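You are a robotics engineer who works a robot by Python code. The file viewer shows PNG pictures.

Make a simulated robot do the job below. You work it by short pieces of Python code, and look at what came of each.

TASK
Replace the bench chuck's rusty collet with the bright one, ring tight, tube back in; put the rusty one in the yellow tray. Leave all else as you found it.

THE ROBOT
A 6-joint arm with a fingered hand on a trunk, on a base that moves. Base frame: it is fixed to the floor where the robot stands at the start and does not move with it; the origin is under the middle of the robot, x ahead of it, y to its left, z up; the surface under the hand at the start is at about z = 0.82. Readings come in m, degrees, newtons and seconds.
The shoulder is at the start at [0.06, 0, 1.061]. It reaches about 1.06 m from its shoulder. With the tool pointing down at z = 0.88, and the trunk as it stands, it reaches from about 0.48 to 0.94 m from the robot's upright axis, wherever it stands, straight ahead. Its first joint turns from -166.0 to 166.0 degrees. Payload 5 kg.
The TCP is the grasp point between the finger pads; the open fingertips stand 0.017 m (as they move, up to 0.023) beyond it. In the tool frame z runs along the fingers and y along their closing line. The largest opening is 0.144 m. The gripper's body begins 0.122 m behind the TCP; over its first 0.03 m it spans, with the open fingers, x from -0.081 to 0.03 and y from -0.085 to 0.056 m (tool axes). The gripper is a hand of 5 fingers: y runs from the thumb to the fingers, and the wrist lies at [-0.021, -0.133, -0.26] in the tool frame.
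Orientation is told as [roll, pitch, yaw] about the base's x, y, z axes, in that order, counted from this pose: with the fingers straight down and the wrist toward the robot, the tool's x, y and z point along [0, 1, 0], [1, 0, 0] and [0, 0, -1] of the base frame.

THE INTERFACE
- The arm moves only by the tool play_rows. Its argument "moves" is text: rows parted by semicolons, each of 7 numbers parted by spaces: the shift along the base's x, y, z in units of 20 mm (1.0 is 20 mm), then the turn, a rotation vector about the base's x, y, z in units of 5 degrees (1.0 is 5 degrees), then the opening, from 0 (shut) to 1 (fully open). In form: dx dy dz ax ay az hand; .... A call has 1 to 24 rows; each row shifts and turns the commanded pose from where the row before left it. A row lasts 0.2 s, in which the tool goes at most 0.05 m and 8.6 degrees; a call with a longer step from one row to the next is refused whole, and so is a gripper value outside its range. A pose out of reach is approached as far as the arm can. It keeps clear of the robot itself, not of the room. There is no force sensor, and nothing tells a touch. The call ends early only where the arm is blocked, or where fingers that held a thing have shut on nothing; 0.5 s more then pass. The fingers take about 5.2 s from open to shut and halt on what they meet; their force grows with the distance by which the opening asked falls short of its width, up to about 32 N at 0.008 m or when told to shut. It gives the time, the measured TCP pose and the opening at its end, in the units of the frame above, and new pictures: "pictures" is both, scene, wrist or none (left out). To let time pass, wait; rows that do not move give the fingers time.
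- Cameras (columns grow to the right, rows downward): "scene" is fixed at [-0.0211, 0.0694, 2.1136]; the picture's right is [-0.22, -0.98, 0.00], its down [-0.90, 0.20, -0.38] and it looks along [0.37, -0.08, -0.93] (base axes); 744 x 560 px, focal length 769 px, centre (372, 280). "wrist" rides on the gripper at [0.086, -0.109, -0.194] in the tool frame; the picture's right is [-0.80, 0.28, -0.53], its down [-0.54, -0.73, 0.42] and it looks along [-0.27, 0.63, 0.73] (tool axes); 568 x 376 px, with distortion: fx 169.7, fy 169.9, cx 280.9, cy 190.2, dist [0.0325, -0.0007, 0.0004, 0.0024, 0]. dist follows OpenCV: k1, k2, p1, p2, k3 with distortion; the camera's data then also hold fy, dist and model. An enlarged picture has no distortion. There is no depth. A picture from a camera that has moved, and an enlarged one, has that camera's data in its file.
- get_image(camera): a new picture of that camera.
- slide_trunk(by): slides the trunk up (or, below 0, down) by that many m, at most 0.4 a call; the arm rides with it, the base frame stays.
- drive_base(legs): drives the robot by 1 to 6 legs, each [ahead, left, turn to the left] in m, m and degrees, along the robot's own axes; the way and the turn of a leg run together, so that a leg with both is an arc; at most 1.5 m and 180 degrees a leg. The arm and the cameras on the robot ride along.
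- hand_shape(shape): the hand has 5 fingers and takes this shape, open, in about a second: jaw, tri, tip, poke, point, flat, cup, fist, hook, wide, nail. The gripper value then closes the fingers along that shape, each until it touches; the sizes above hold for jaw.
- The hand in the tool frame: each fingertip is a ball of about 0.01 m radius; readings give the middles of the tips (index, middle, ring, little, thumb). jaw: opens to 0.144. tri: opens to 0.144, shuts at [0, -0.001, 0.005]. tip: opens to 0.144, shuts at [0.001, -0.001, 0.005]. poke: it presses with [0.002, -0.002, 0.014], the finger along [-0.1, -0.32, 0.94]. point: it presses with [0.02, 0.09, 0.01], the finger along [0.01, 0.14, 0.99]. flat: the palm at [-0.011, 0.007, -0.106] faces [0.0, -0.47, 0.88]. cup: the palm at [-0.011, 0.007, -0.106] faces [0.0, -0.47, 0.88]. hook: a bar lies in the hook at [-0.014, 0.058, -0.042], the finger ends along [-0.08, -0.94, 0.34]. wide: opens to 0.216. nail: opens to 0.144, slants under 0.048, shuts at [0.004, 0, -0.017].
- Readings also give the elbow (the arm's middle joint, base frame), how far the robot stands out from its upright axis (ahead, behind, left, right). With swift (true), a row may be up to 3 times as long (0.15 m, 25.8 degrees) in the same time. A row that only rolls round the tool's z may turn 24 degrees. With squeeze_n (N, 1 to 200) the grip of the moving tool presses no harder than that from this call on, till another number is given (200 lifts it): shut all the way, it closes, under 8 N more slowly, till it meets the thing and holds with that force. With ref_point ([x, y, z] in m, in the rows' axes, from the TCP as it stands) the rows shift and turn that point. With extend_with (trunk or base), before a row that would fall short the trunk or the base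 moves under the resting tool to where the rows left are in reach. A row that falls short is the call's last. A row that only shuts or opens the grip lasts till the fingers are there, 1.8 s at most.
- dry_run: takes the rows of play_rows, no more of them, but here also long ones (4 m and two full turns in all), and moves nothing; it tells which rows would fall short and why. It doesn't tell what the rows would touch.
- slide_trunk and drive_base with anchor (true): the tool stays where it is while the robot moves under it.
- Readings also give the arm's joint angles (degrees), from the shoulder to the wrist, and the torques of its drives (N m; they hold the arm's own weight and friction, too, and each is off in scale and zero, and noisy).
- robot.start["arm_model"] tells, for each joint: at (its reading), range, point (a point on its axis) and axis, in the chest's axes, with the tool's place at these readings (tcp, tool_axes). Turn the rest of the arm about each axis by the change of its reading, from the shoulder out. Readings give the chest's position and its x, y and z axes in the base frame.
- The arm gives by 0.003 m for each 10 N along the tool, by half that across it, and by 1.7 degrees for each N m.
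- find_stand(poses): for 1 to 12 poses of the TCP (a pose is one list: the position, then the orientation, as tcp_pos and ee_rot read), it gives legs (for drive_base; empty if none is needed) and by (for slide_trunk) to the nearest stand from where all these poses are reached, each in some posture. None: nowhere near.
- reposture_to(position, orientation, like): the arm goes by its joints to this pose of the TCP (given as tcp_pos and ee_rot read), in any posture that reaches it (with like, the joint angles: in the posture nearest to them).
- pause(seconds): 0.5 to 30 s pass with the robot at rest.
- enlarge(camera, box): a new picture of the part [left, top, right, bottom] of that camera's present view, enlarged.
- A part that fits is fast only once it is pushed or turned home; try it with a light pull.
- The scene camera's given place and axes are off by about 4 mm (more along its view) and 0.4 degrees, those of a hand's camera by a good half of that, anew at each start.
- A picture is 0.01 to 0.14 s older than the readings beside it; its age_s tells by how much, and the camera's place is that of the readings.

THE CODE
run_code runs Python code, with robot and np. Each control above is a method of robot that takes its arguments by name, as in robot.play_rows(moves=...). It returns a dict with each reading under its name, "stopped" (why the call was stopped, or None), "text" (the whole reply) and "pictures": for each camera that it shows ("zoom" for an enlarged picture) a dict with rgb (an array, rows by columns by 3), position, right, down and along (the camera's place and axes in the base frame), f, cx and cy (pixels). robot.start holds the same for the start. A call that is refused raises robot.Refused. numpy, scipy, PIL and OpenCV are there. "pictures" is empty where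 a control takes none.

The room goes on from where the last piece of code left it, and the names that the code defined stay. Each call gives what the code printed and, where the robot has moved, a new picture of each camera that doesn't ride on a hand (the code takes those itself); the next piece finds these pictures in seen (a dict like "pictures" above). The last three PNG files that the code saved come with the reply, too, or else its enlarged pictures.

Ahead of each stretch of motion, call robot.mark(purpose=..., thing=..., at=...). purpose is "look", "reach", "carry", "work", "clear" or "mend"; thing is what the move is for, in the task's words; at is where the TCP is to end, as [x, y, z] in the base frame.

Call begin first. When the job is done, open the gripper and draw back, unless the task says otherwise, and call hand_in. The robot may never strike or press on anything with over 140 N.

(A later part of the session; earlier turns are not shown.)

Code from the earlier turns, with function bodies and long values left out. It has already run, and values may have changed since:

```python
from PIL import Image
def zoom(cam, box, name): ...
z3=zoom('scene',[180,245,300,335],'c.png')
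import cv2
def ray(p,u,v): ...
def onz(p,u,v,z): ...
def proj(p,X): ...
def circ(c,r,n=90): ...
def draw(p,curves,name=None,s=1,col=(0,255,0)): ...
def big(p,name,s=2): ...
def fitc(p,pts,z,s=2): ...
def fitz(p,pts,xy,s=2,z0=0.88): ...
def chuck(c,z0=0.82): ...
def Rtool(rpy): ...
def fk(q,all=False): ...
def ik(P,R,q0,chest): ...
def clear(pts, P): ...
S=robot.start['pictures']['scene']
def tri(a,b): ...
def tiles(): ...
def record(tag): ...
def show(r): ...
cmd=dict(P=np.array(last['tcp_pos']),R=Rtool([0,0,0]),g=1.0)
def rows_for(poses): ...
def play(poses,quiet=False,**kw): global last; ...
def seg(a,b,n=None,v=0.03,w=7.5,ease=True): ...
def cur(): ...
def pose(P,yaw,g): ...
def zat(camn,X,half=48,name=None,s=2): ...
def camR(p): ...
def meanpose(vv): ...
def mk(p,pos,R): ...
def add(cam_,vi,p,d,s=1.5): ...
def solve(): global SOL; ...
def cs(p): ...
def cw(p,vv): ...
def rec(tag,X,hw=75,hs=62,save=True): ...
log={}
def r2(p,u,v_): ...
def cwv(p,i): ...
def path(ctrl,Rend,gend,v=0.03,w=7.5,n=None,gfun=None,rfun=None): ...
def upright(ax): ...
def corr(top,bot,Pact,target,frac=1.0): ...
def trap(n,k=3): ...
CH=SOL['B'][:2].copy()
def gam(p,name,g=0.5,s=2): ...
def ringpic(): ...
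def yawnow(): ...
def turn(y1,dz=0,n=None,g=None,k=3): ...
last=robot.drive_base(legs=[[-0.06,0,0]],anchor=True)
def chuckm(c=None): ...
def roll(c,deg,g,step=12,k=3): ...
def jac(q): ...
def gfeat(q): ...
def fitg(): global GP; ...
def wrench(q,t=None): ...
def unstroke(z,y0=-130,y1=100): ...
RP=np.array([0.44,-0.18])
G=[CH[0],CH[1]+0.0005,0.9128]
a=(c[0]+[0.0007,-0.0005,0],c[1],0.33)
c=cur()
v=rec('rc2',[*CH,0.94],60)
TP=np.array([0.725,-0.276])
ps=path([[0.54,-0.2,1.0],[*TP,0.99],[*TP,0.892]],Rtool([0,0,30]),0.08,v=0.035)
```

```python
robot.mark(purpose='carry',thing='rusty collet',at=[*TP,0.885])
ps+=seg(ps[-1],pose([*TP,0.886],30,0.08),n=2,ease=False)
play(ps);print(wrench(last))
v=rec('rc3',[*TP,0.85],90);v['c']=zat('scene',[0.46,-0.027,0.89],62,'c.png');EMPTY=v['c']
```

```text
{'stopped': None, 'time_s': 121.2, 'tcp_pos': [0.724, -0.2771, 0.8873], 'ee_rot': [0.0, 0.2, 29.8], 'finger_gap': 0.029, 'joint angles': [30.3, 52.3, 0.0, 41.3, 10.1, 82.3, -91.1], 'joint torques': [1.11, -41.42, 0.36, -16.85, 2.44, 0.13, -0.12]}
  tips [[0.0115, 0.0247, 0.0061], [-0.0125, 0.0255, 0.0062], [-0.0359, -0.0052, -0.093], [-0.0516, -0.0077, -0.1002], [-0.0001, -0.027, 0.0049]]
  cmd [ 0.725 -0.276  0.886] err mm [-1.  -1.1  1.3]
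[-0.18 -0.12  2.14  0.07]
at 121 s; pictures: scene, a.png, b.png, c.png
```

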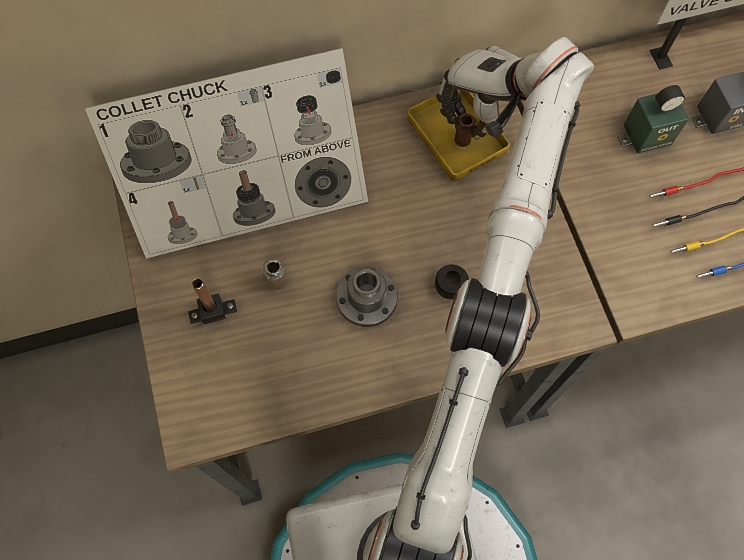

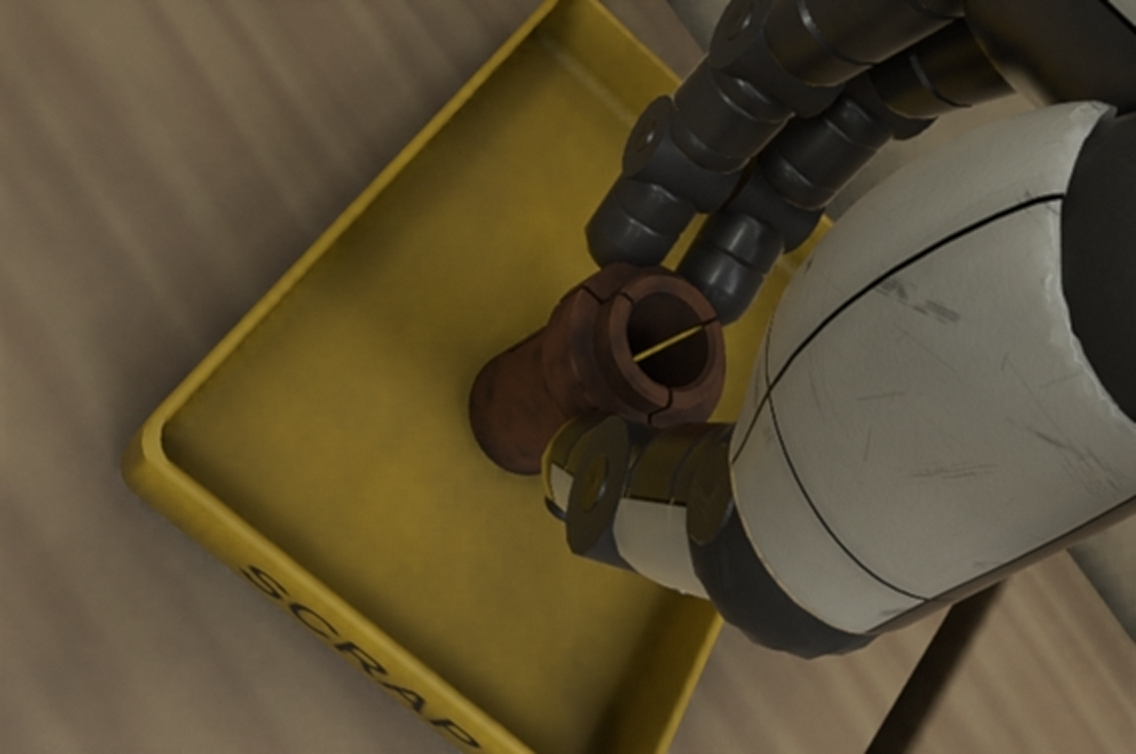

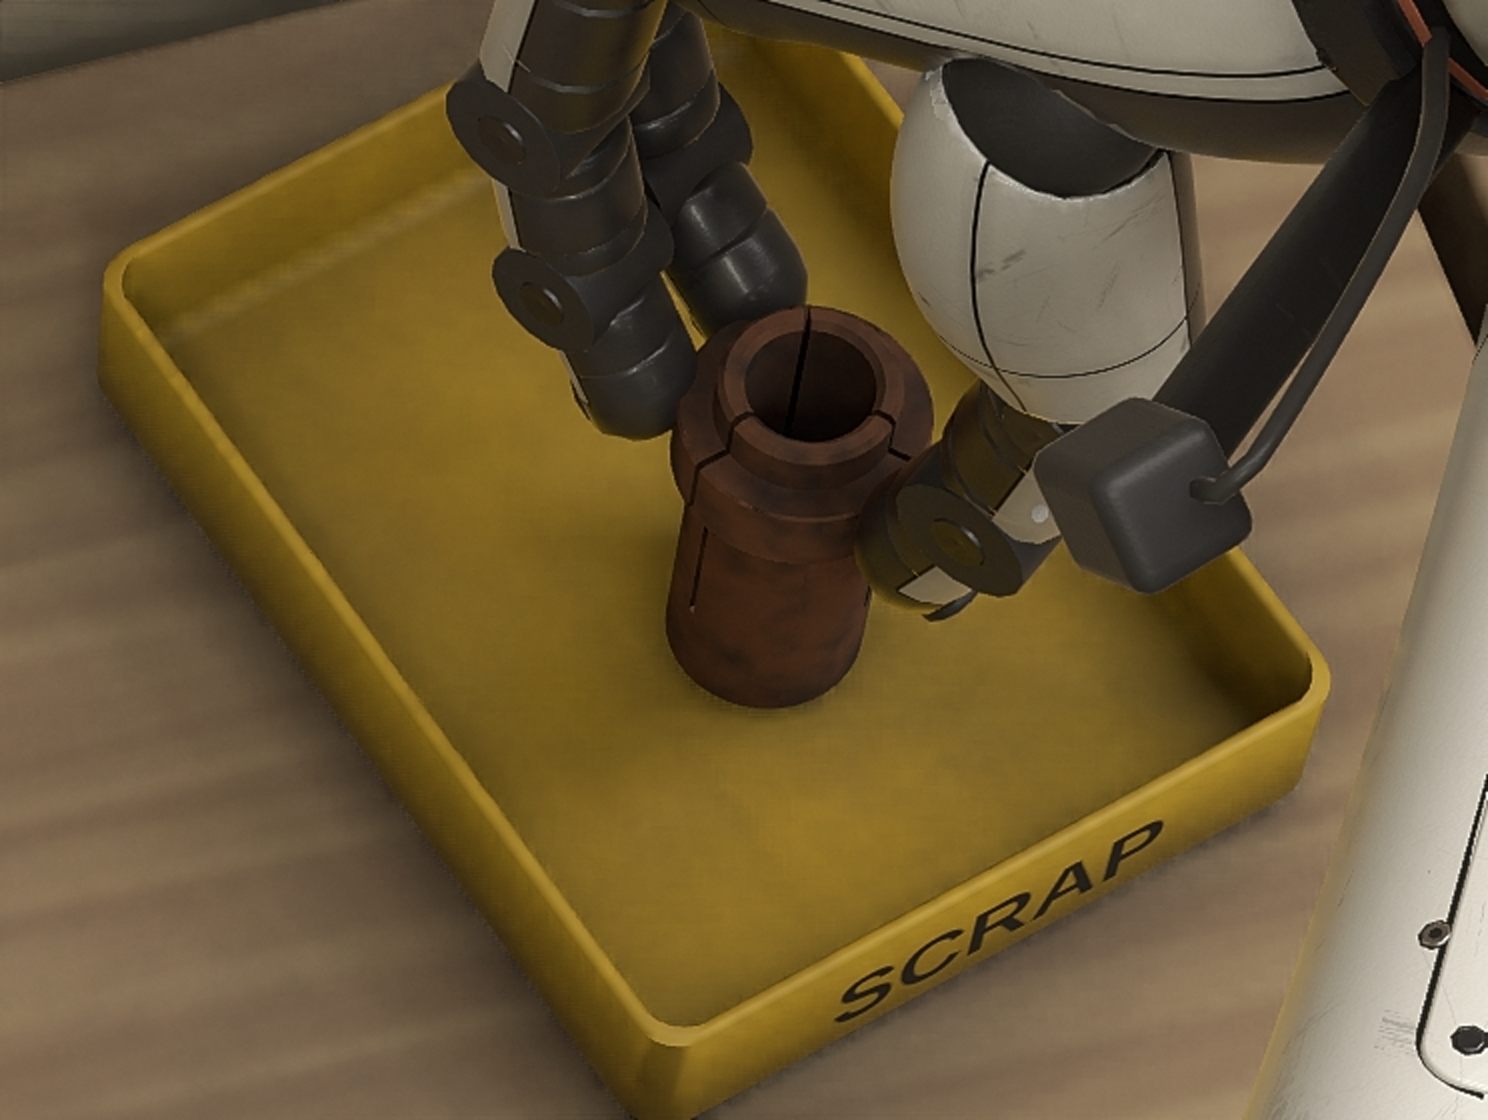

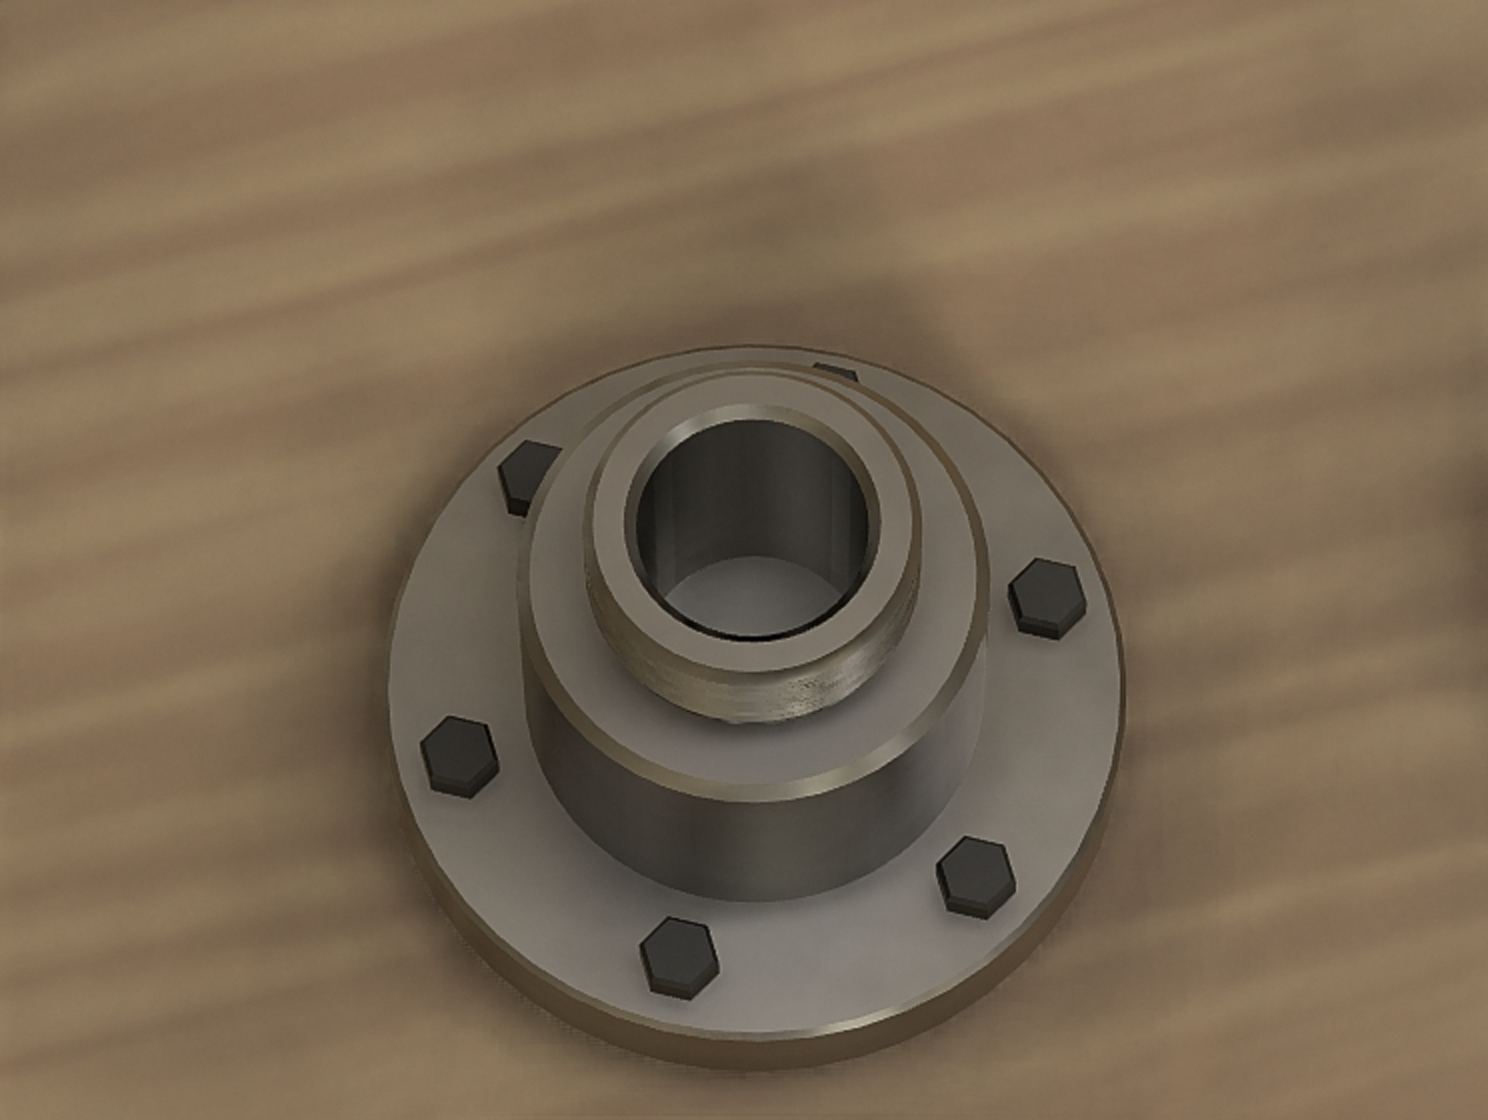

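```python
play([pose([*TP,0.8832],30,0.08)]);wv=wrench(last);print(wv)
p=cs(EMPTY)
print('bore',fitz(p,[(636,527),(869,527),(752,419),(752,635)],CH,z0=0.9),fitc(p,[(636,527),(869,527),(752,419),(752,635)],0.9))
print('chamfer',fitz(p,[(624,522),(880,522),(752,404),(752,642)],CH,z0=0.9))
p=cs(z3);cb=fitc(p,[(1205,558),(1321,455),(1095,465),(1130,530),(1285,528)],0.8222);print(cb)
print('collar top',fitz(p,[(1020,300),(1305,290),(1163,165),(1160,429)],SOL['X']['C'][:2]))
print('collar bot',fitz(p,[(1130,456),(1060,417),(1314,325)],SOL['X']['C'][:2]))
print('sign',onz(cs(S),146,258,0.822),onz(cs(S),368,202,0.822))
```

```text
{'stopped': None, 'time_s': 121.8, 'tcp_pos': [0.7248, -0.2782, 0.8873], 'ee_rot': [-0.1, 0.1, 29.8], 'finger_gap': 0.0291, 'joint angles': [30.3, 52.3, 0.0, 41.5, 10.3, 82.1, -91.2], 'joint torques': [0.87, -37.51, 0.48, -14.88, 1.91, -0.15, -0.14]}
  tips [[0.0115, 0.0247, 0.0061], [-0.0122, 0.0253, 0.0041], [-0.0359, -0.0052, -0.093], [-0.0516, -0.0077, -0.1002], [-0.0001, -0.027, 0.0049]]
  cmd [ 0.725  -0.276   0.8832] err mm [-0.2 -2.2  4.1]
[ 0.91 -0.21 -2.93 -0.  ]
bore (array([0.8992, 0.0164]), np.float64(6.113673691313798e-05)) [ 0.4466 -0.0267  0.0164]
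chamfer (array([0.9008, 0.0181]), np.float64(4.3752151945897905e-05))
[0.512  0.1242 0.0165]
collar top (array([0.8818, 0.0199]), np.float64(0.00014589610837303577))
collar bot (array([0.8698, 0.02  ]), np.float64(0.0002943299585281278))
sign [0.6087 0.3507 0.822 ] [ 0.6334 -0.0696  0.822 ]
at 122 s; pictures: scene
```

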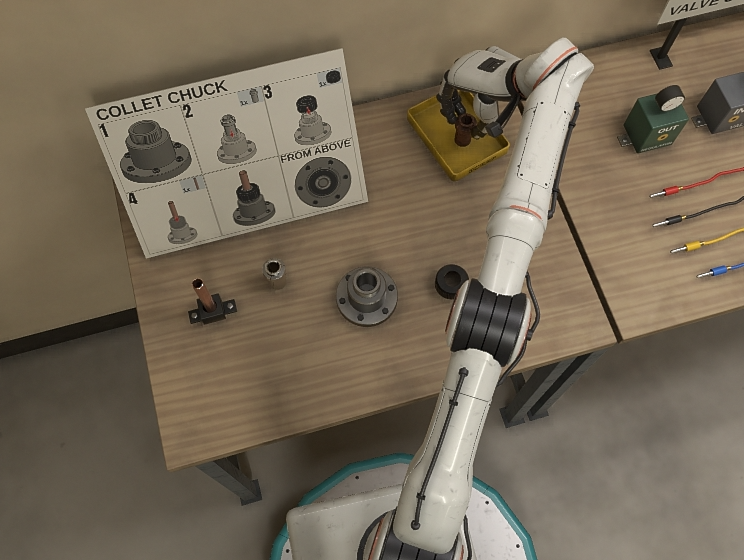

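```python
robot.mark(purpose='clear',thing='rusty collet',at=[*TP,0.94])
c=cur();play([(c[0],c[1],0.39)],quiet=True)
BC=np.array([0.512,0.124])
robot.mark(purpose='reach',thing='bright collet',at=[*BC,0.882])
G=[BC[0]+0.0008,BC[1]+0.0003,0.8815]
ps=path([[*TP,0.99],[0.5,-0.2,1.0],[0.5,0.0,0.99],[G[0],G[1],0.98],[G[0],G[1],0.905]],Rtool([0,0,80]),0.39,v=0.045)
print(len(ps));assert 'every row' in robot.dry_run(moves=rows_for(ps)[0])['text']
play(ps)
v=rec('bc0',[*BC,0.87],60)
cm=[circ([*BC,z],r) for z,r in[(0.8222,0.0163),(0.8815,0.02),(0.8885,0.0144)]]
draw(cw(v['z'],v),cm,'a.png',2);print(meanpose(v)[0]);zat('scene',[0.74,-0.27,0.85],70,'c.png',1);
```

```text
20
{'stopped': None, 'time_s': 129.2, 'tcp_pos': [0.5129, 0.1239, 0.9066], 'ee_rot': [0.1, -0.2, 79.3], 'finger_gap': 0.056, 'joint angles': [1.4, 12.5, 0.0, 100.0, 18.1, 79.0, -119.4], 'joint torques': [1.36, -23.64, 0.29, -15.33, 2.31, 1.29, -0.12]}
  tips [[0.0127, 0.0375, 0.0059], [-0.0114, 0.0381, 0.0059], [-0.0349, -0.0098, -0.0784], [-0.0515, -0.0114, -0.0881], [-0.0003, -0.0401, 0.0039]]
  cmd [0.5128 0.1243 0.905 ] err mm [ 0.1 -0.4  1.6]
[0.5122 0.1242 0.9065]
at 129 s; pictures: scene, b.png, a.png, c.png
```

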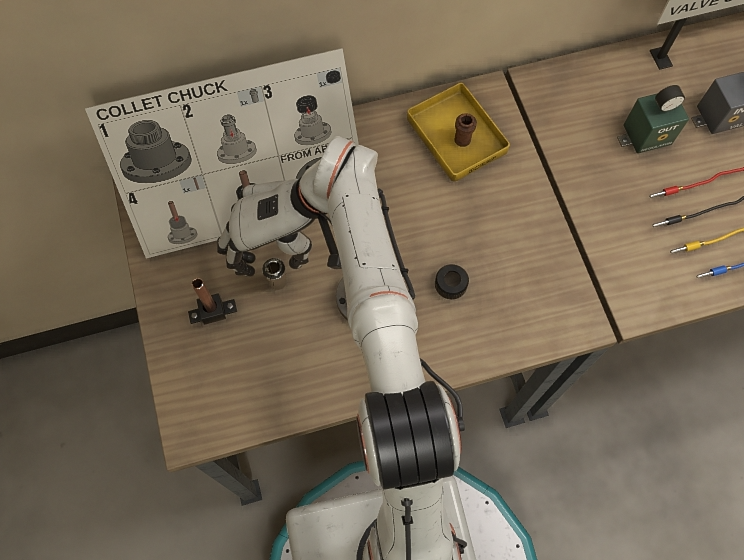

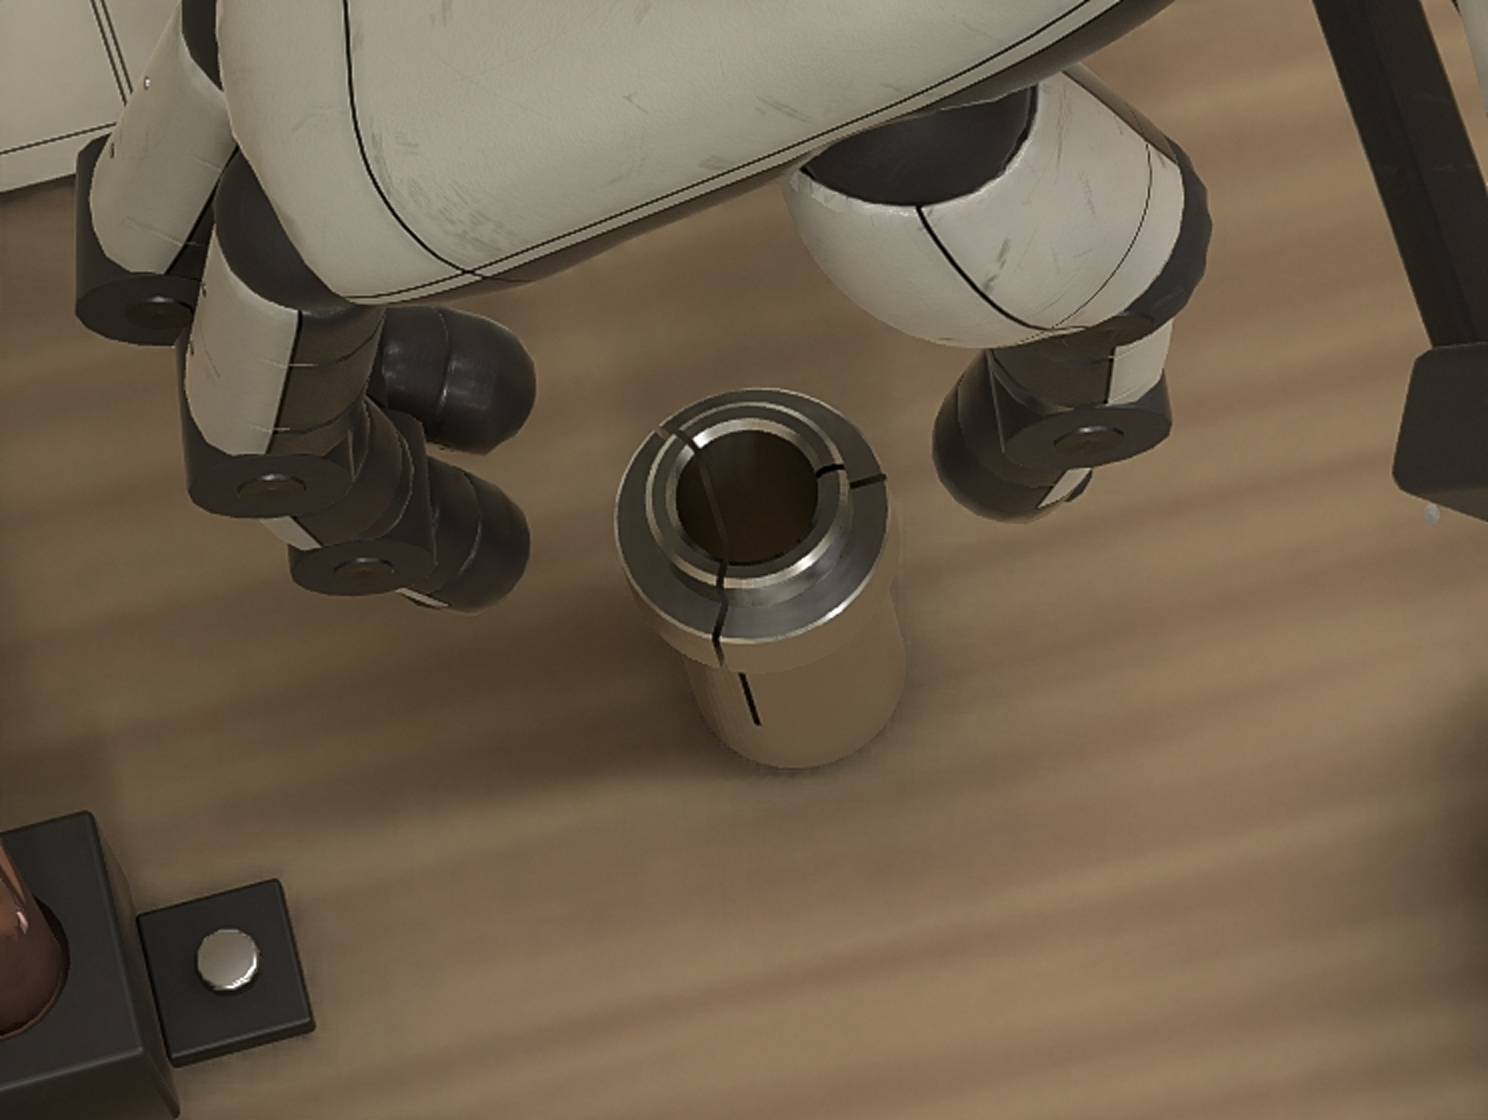

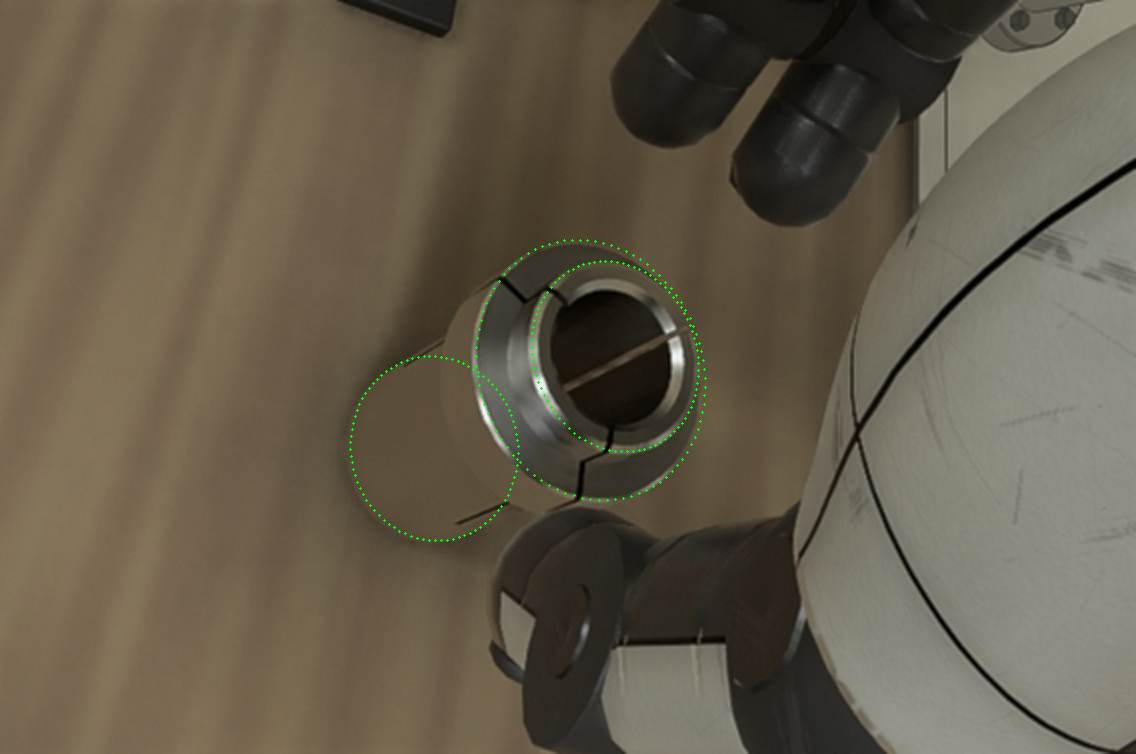

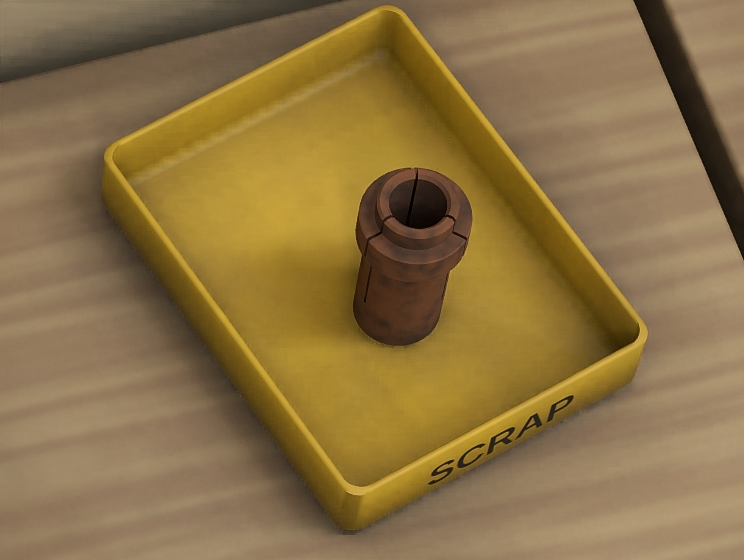

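```python
a=pose([0.5123,0.1232,0.8808],80,0.32)
play(seg(cur(),a,n=4)+[(a[0],a[1],0.08)],squeeze_n=15);print(wrench(last))
v=rec('bc1',[*BC,0.87],60)
draw(cw(v['z'],v),cm,'a.png',2);draw(cs(v['s']),cm,'b.png',2);
```

```text
{'stopped': None, 'time_s': 131.7, 'tcp_pos': [0.5107, 0.1232, 0.8812], 'ee_rot': [0.1, -0.1, 79.3], 'finger_gap': 0.0335, 'joint angles': [1.5, 13.4, 0.0, 102.3, 20.1, 75.9, -120.7], 'joint torques': [0.89, -24.75, 0.2, -14.92, 2.2, 1.26, -0.02]}
  tips [[0.0121, 0.0243, 0.005], [-0.0126, 0.0223, 0.0046], [-0.0348, -0.0103, -0.0861], [-0.0514, -0.0098, -0.0948], [0.0006, -0.0286, 0.0039]]
  cmd [0.5123 0.1232 0.8808] err mm [-1.6  0.   0.4]
[-0.21 -0.02 -0.14 -0.06]
at 132 s; pictures: scene, a.png, b.png
```

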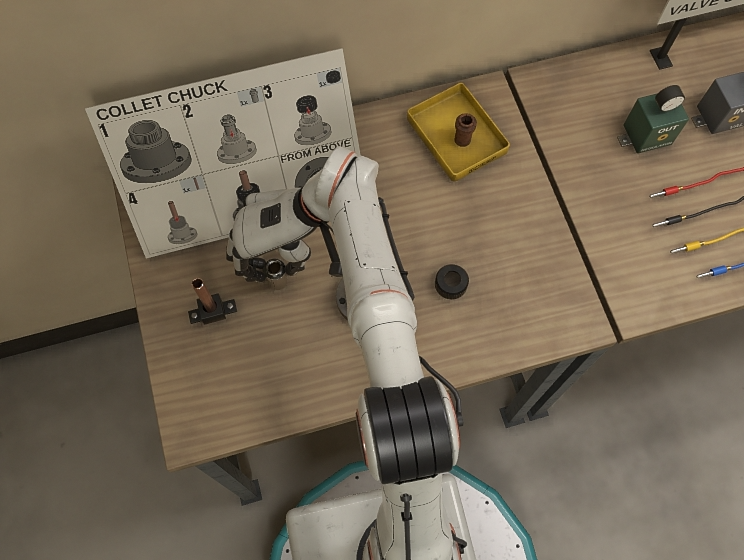

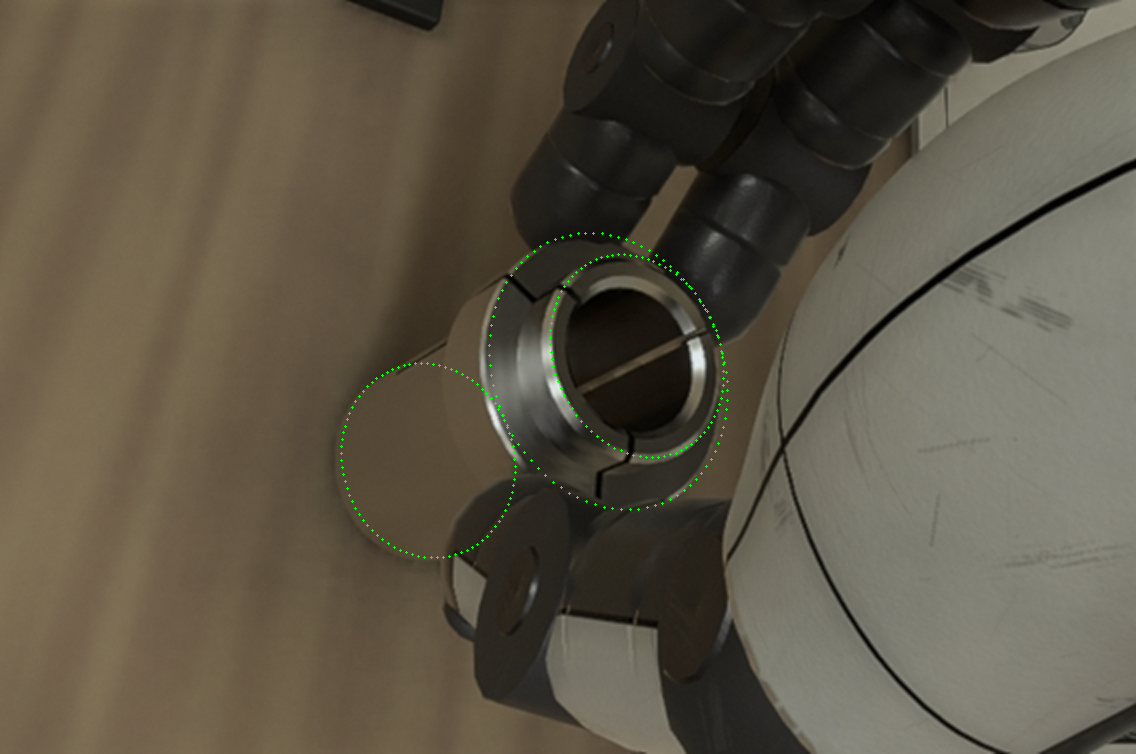

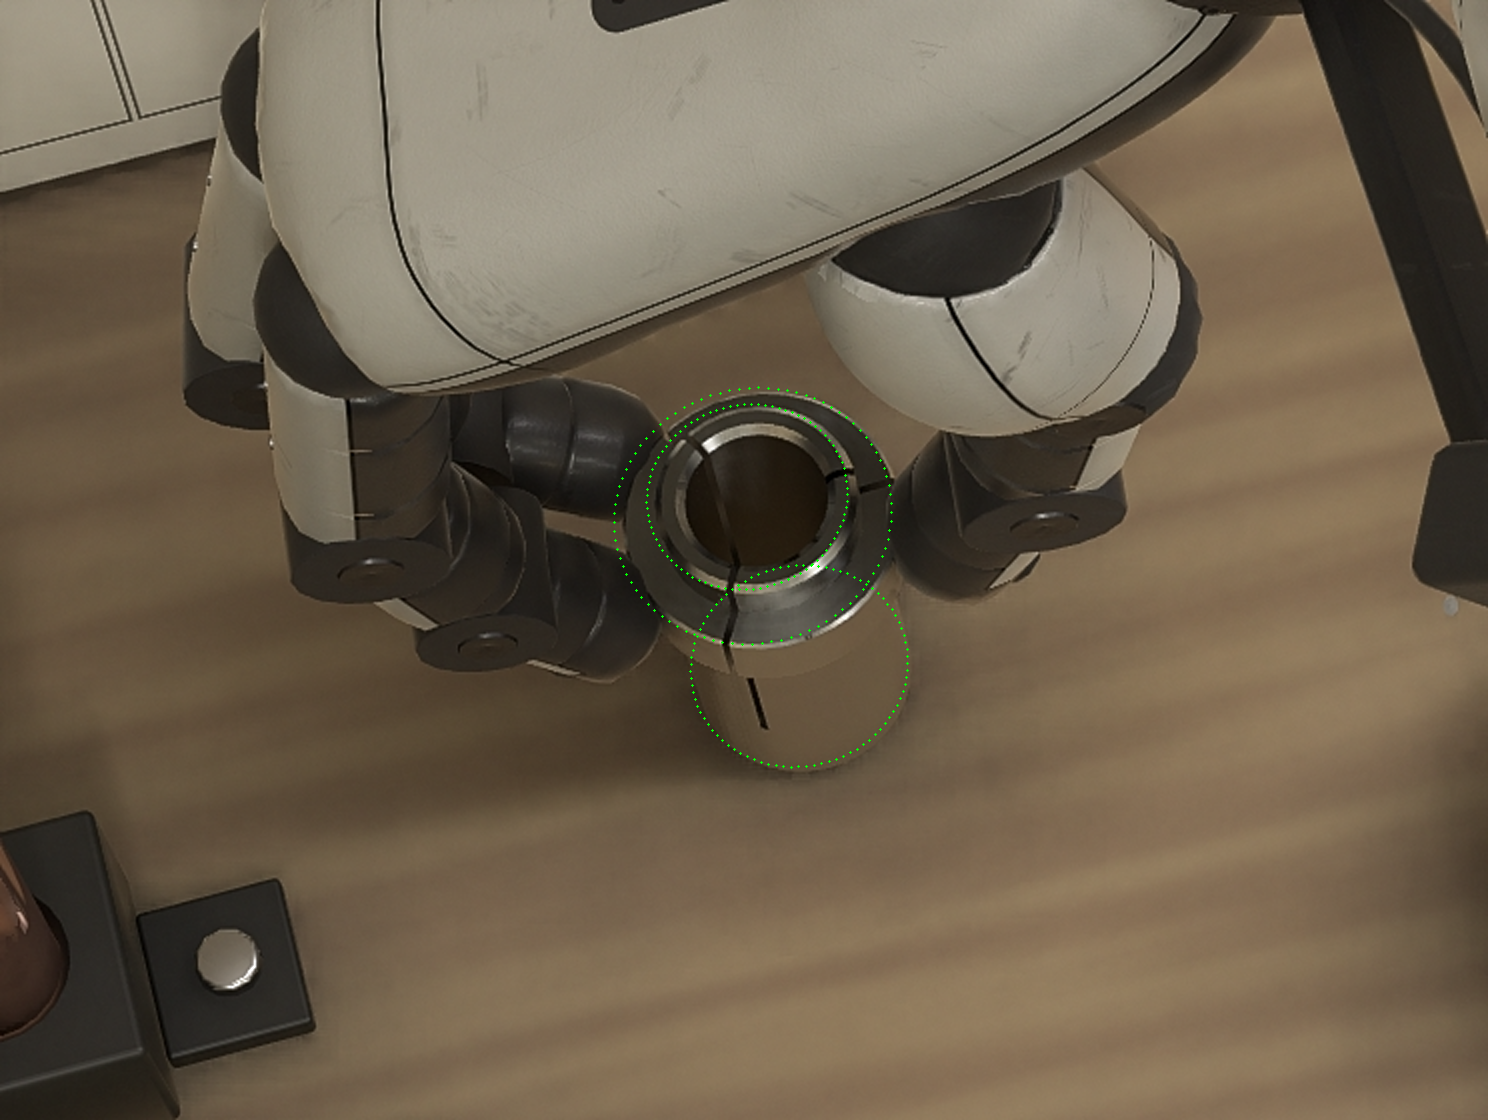

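```python
robot.mark(purpose='carry',thing='bright collet',at=[*CH,0.912])
G=[CH[0]+0.0005,CH[1]+0.0007,0.968];c=cmd['P']
play(path([[c[0],c[1],0.99],[G[0],G[1],1.0],G],cmd['R'],0.08,v=0.028));print(wrench(last))
v=rec('bc2',[*CH,0.93],58)
def colm(b,t=None):
    b=np.array(b,float);t=b+[0,0,0.0663] if t is None else np.array(t)
    return [circ(b,0.0162),circ(b+(t-b)*0.894,0.02),circ(t,0.0144)]
draw(cw(v['z'],v),colm([*CH,0.9095])+[circ([*CH,0.9008],0.0181)],'a.png',2);draw(cs(v['s']),colm([*CH,0.9095])+[circ([*CH,0.9008],0.0181)],'b.png',2);
```

```text
{'stopped': None, 'time_s': 134.8, 'tcp_pos': [0.4484, -0.0272, 0.9703], 'ee_rot': [0.1, -0.2, 79.4], 'finger_gap': 0.0305, 'joint angles': [20.2, 4.3, 0.0, 100.9, 5.8, 100.6, -137.8], 'joint torques': [0.69, -21.65, 0.37, -15.7, 2.6, 2.04, 0.0]}
  tips [[0.0119, 0.0228, 0.0047], [-0.0124, 0.023, 0.0046], [-0.0356, -0.0056, -0.094], [-0.0516, -0.0085, -0.1004], [0.0006, -0.0286, 0.0039]]
  cmd [ 0.4475 -0.0261  0.968 ] err mm [ 0.9 -1.1  2.3]
[-0.39  0.14  2.16 -0.04]
at 135 s; pictures: scene, a.png, b.png
```

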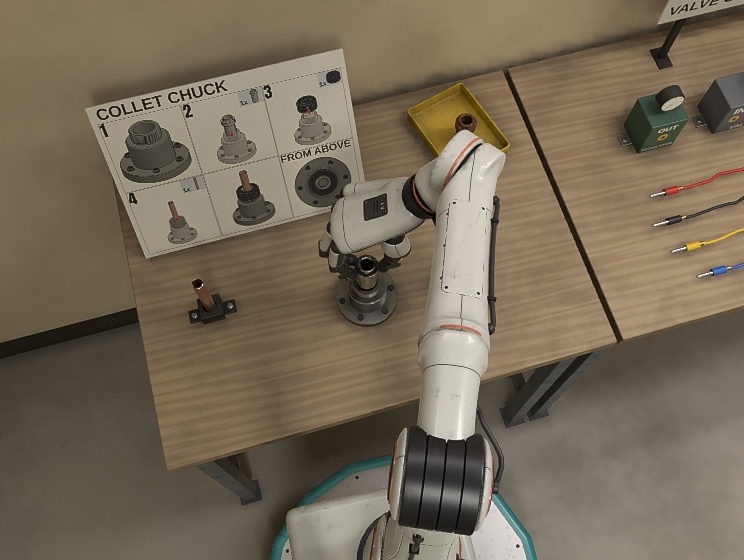

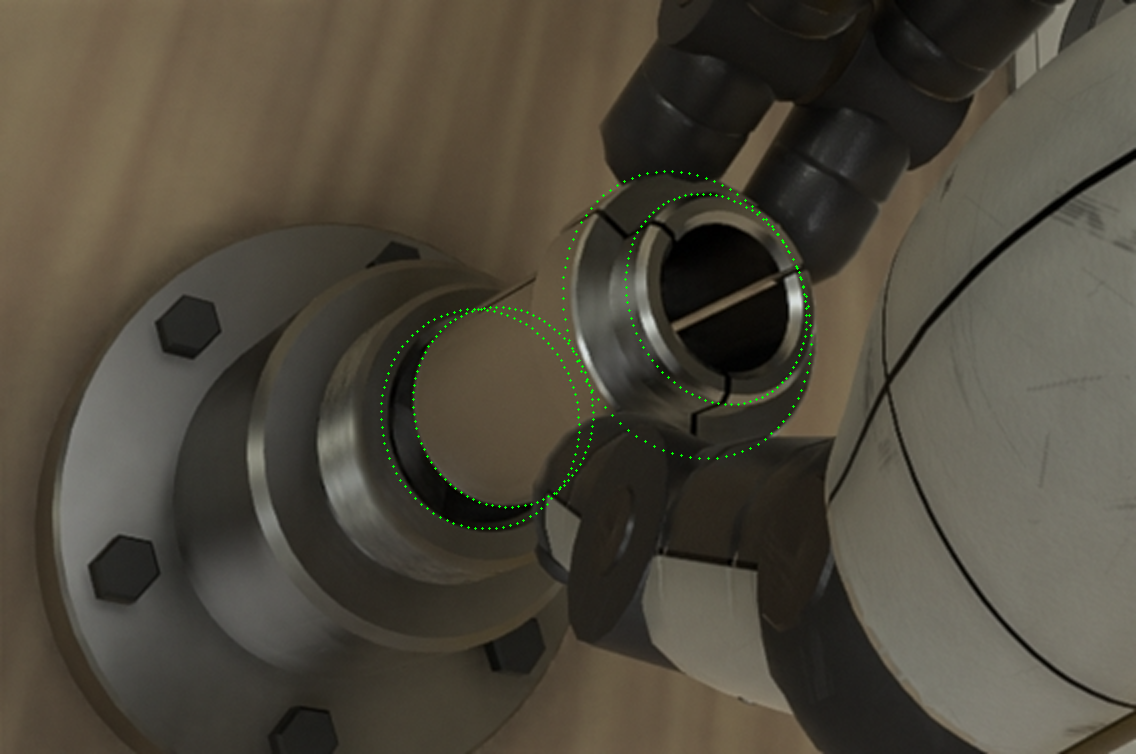

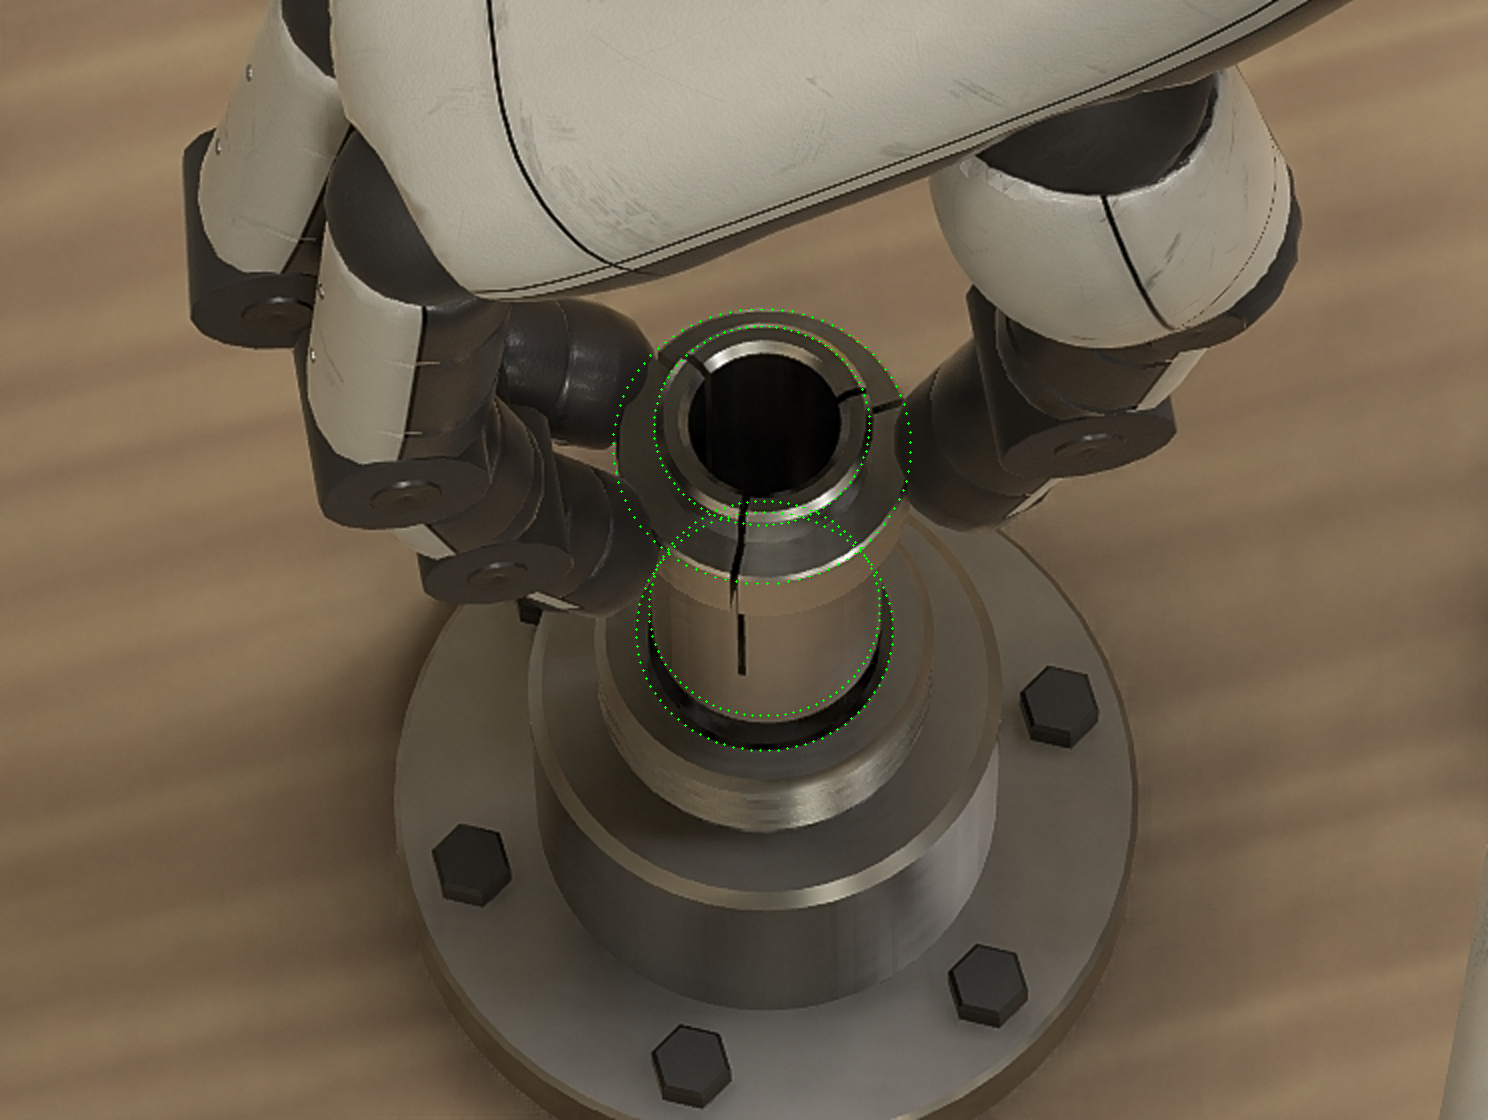

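```python
c=cur();play(seg(c,(c[0]+[0.0002,0.0002,-0.017],c[1],c[2]),n=5));wv=wrench(last);print(wv)
if wv[2]>-5:
    c=cur();play(seg(c,(np.r_[c[0][:2],0.9125],c[1],c[2]),n=7));print(wrench(last))
v=rec('bc3',[*CH,0.905],50)
```

```text
{'stopped': None, 'time_s': 136.0, 'tcp_pos': [0.4483, -0.026, 0.9521], 'ee_rot': [0.1, -0.2, 79.4], 'finger_gap': 0.0304, 'joint angles': [20.0, 4.9, 0.0, 102.7, 7.1, 98.0, -138.0], 'joint torques': [1.33, -21.9, 0.32, -15.46, 2.76, 1.96, -0.09]}
  tips [[0.0119, 0.0228, 0.0047], [-0.0124, 0.023, 0.0046], [-0.0356, -0.0056, -0.094], [-0.0516, -0.0085, -0.1004], [0.0006, -0.0286, 0.0039]]
  cmd [ 0.4477 -0.0259  0.951 ] err mm [ 0.6 -0.1  1.1]
[0.26 0.13 2.17 0.02]
{'stopped': None, 'time_s': 137.7, 'tcp_pos': [0.4485, -0.0258, 0.9165], 'ee_rot': [0.0, -0.3, 79.4], 'finger_gap': 0.0312, 'joint angles': [20.2, 6.4, 0.0, 106.3, 10.1, 92.8, -139.1], 'joint torques': [2.13, -20.56, 0.38, -13.56, 1.74, 1.35, -0.09]}
  tips [[0.0119, 0.0228, 0.0047], [-0.0124, 0.023, 0.0046], [-0.0356, -0.0056, -0.094], [-0.0516, -0.0085, -0.1004], [0.0006, -0.0286, 0.0039]]
  cmd [ 0.4477 -0.0259  0.9125] err mm [0.8 0.1 4. ]
[-0.55 -1.57 -1.9  -0.06]
at 138 s; pictures: scene, a.png, b.png
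```

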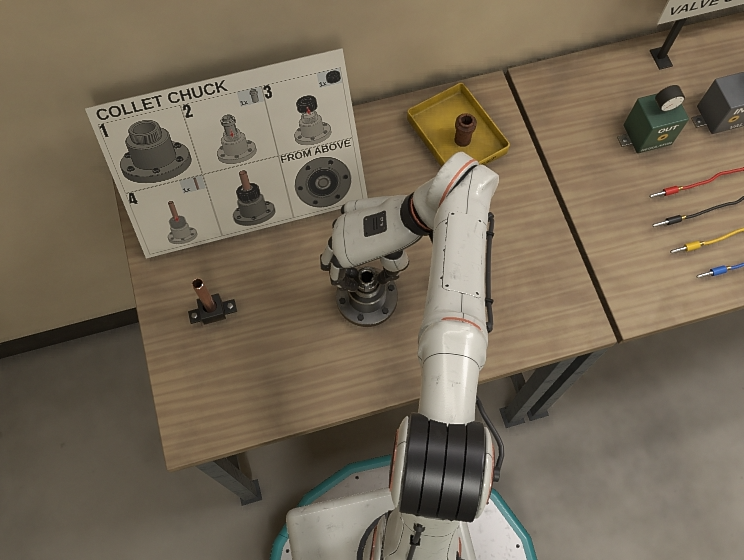

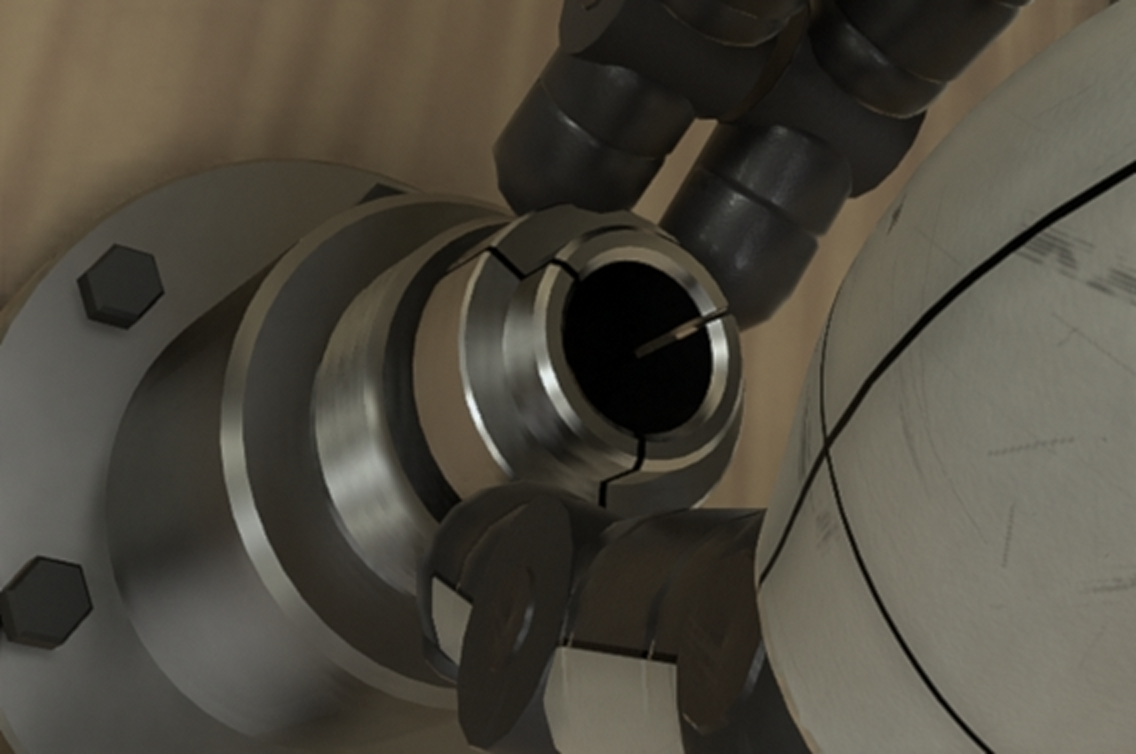

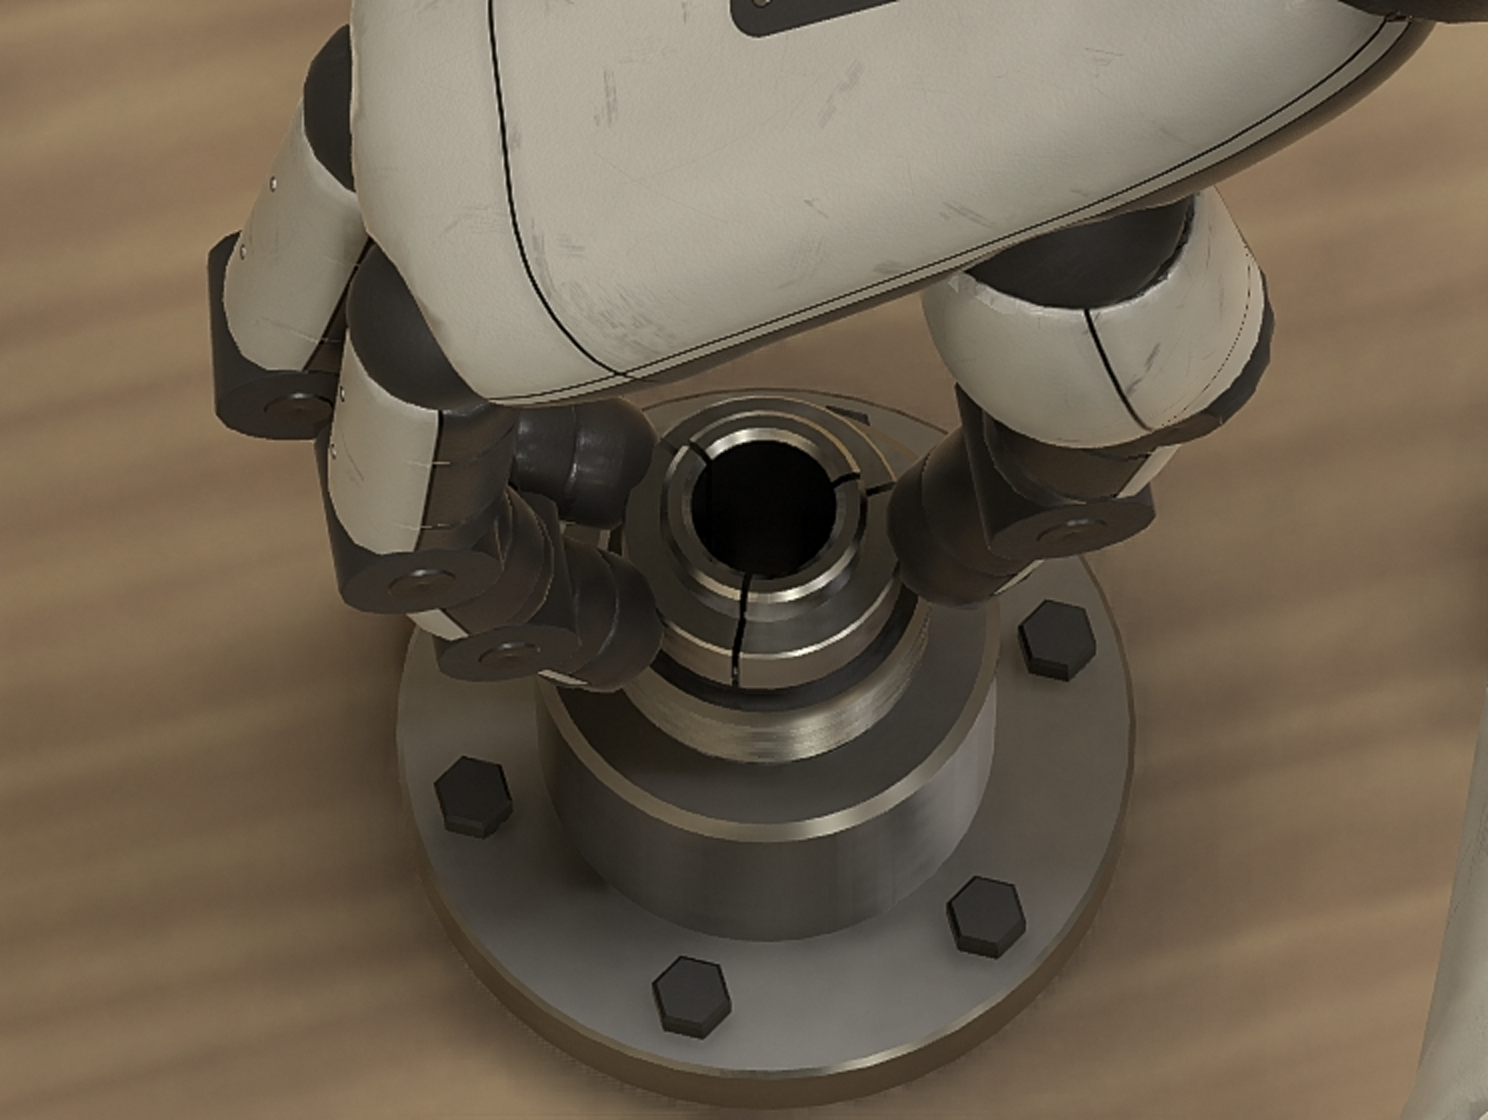

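```python
robot.mark(purpose='clear',thing='bright collet',at=[*CH,0.96])
c=cur();play([(c[0],c[1],0.37)])
v=rec('bc4',[*CH,0.905],50)
a=np.hstack([log['rc0']['s']['rgb'][150:450,230:540],v['s']['rgb'][150:450,230:540]]);Image.fromarray(cv2.resize(a,None,fx=2.4,fy=2.4,interpolation=cv2.INTER_CUBIC)).save('b.png')
rz=zat('scene',[0.453,-0.18,0.84],62);gam(rz,'c.png',0.6)
```

```text
{'stopped': None, 'time_s': 139.4, 'tcp_pos': [0.4478, -0.0274, 0.9153], 'ee_rot': [0.1, -0.2, 79.4], 'finger_gap': 0.0533, 'joint angles': [20.2, 6.5, 0.0, 106.3, 10.0, 92.6, -139.0], 'joint torques': [1.27, -21.23, 0.57, -14.27, 2.29, 1.72, -0.09]}
  tips [[0.0123, 0.0363, 0.0054], [-0.0123, 0.0368, 0.0064], [-0.0348, -0.0105, -0.0807], [-0.0502, -0.0115, -0.0896], [0.0005, -0.0372, 0.0039]]
  cmd [ 0.4477 -0.0259  0.9125] err mm [ 0.1 -1.5  2.8]
at 139 s; pictures: scene, a.png, b.png, c.png
```

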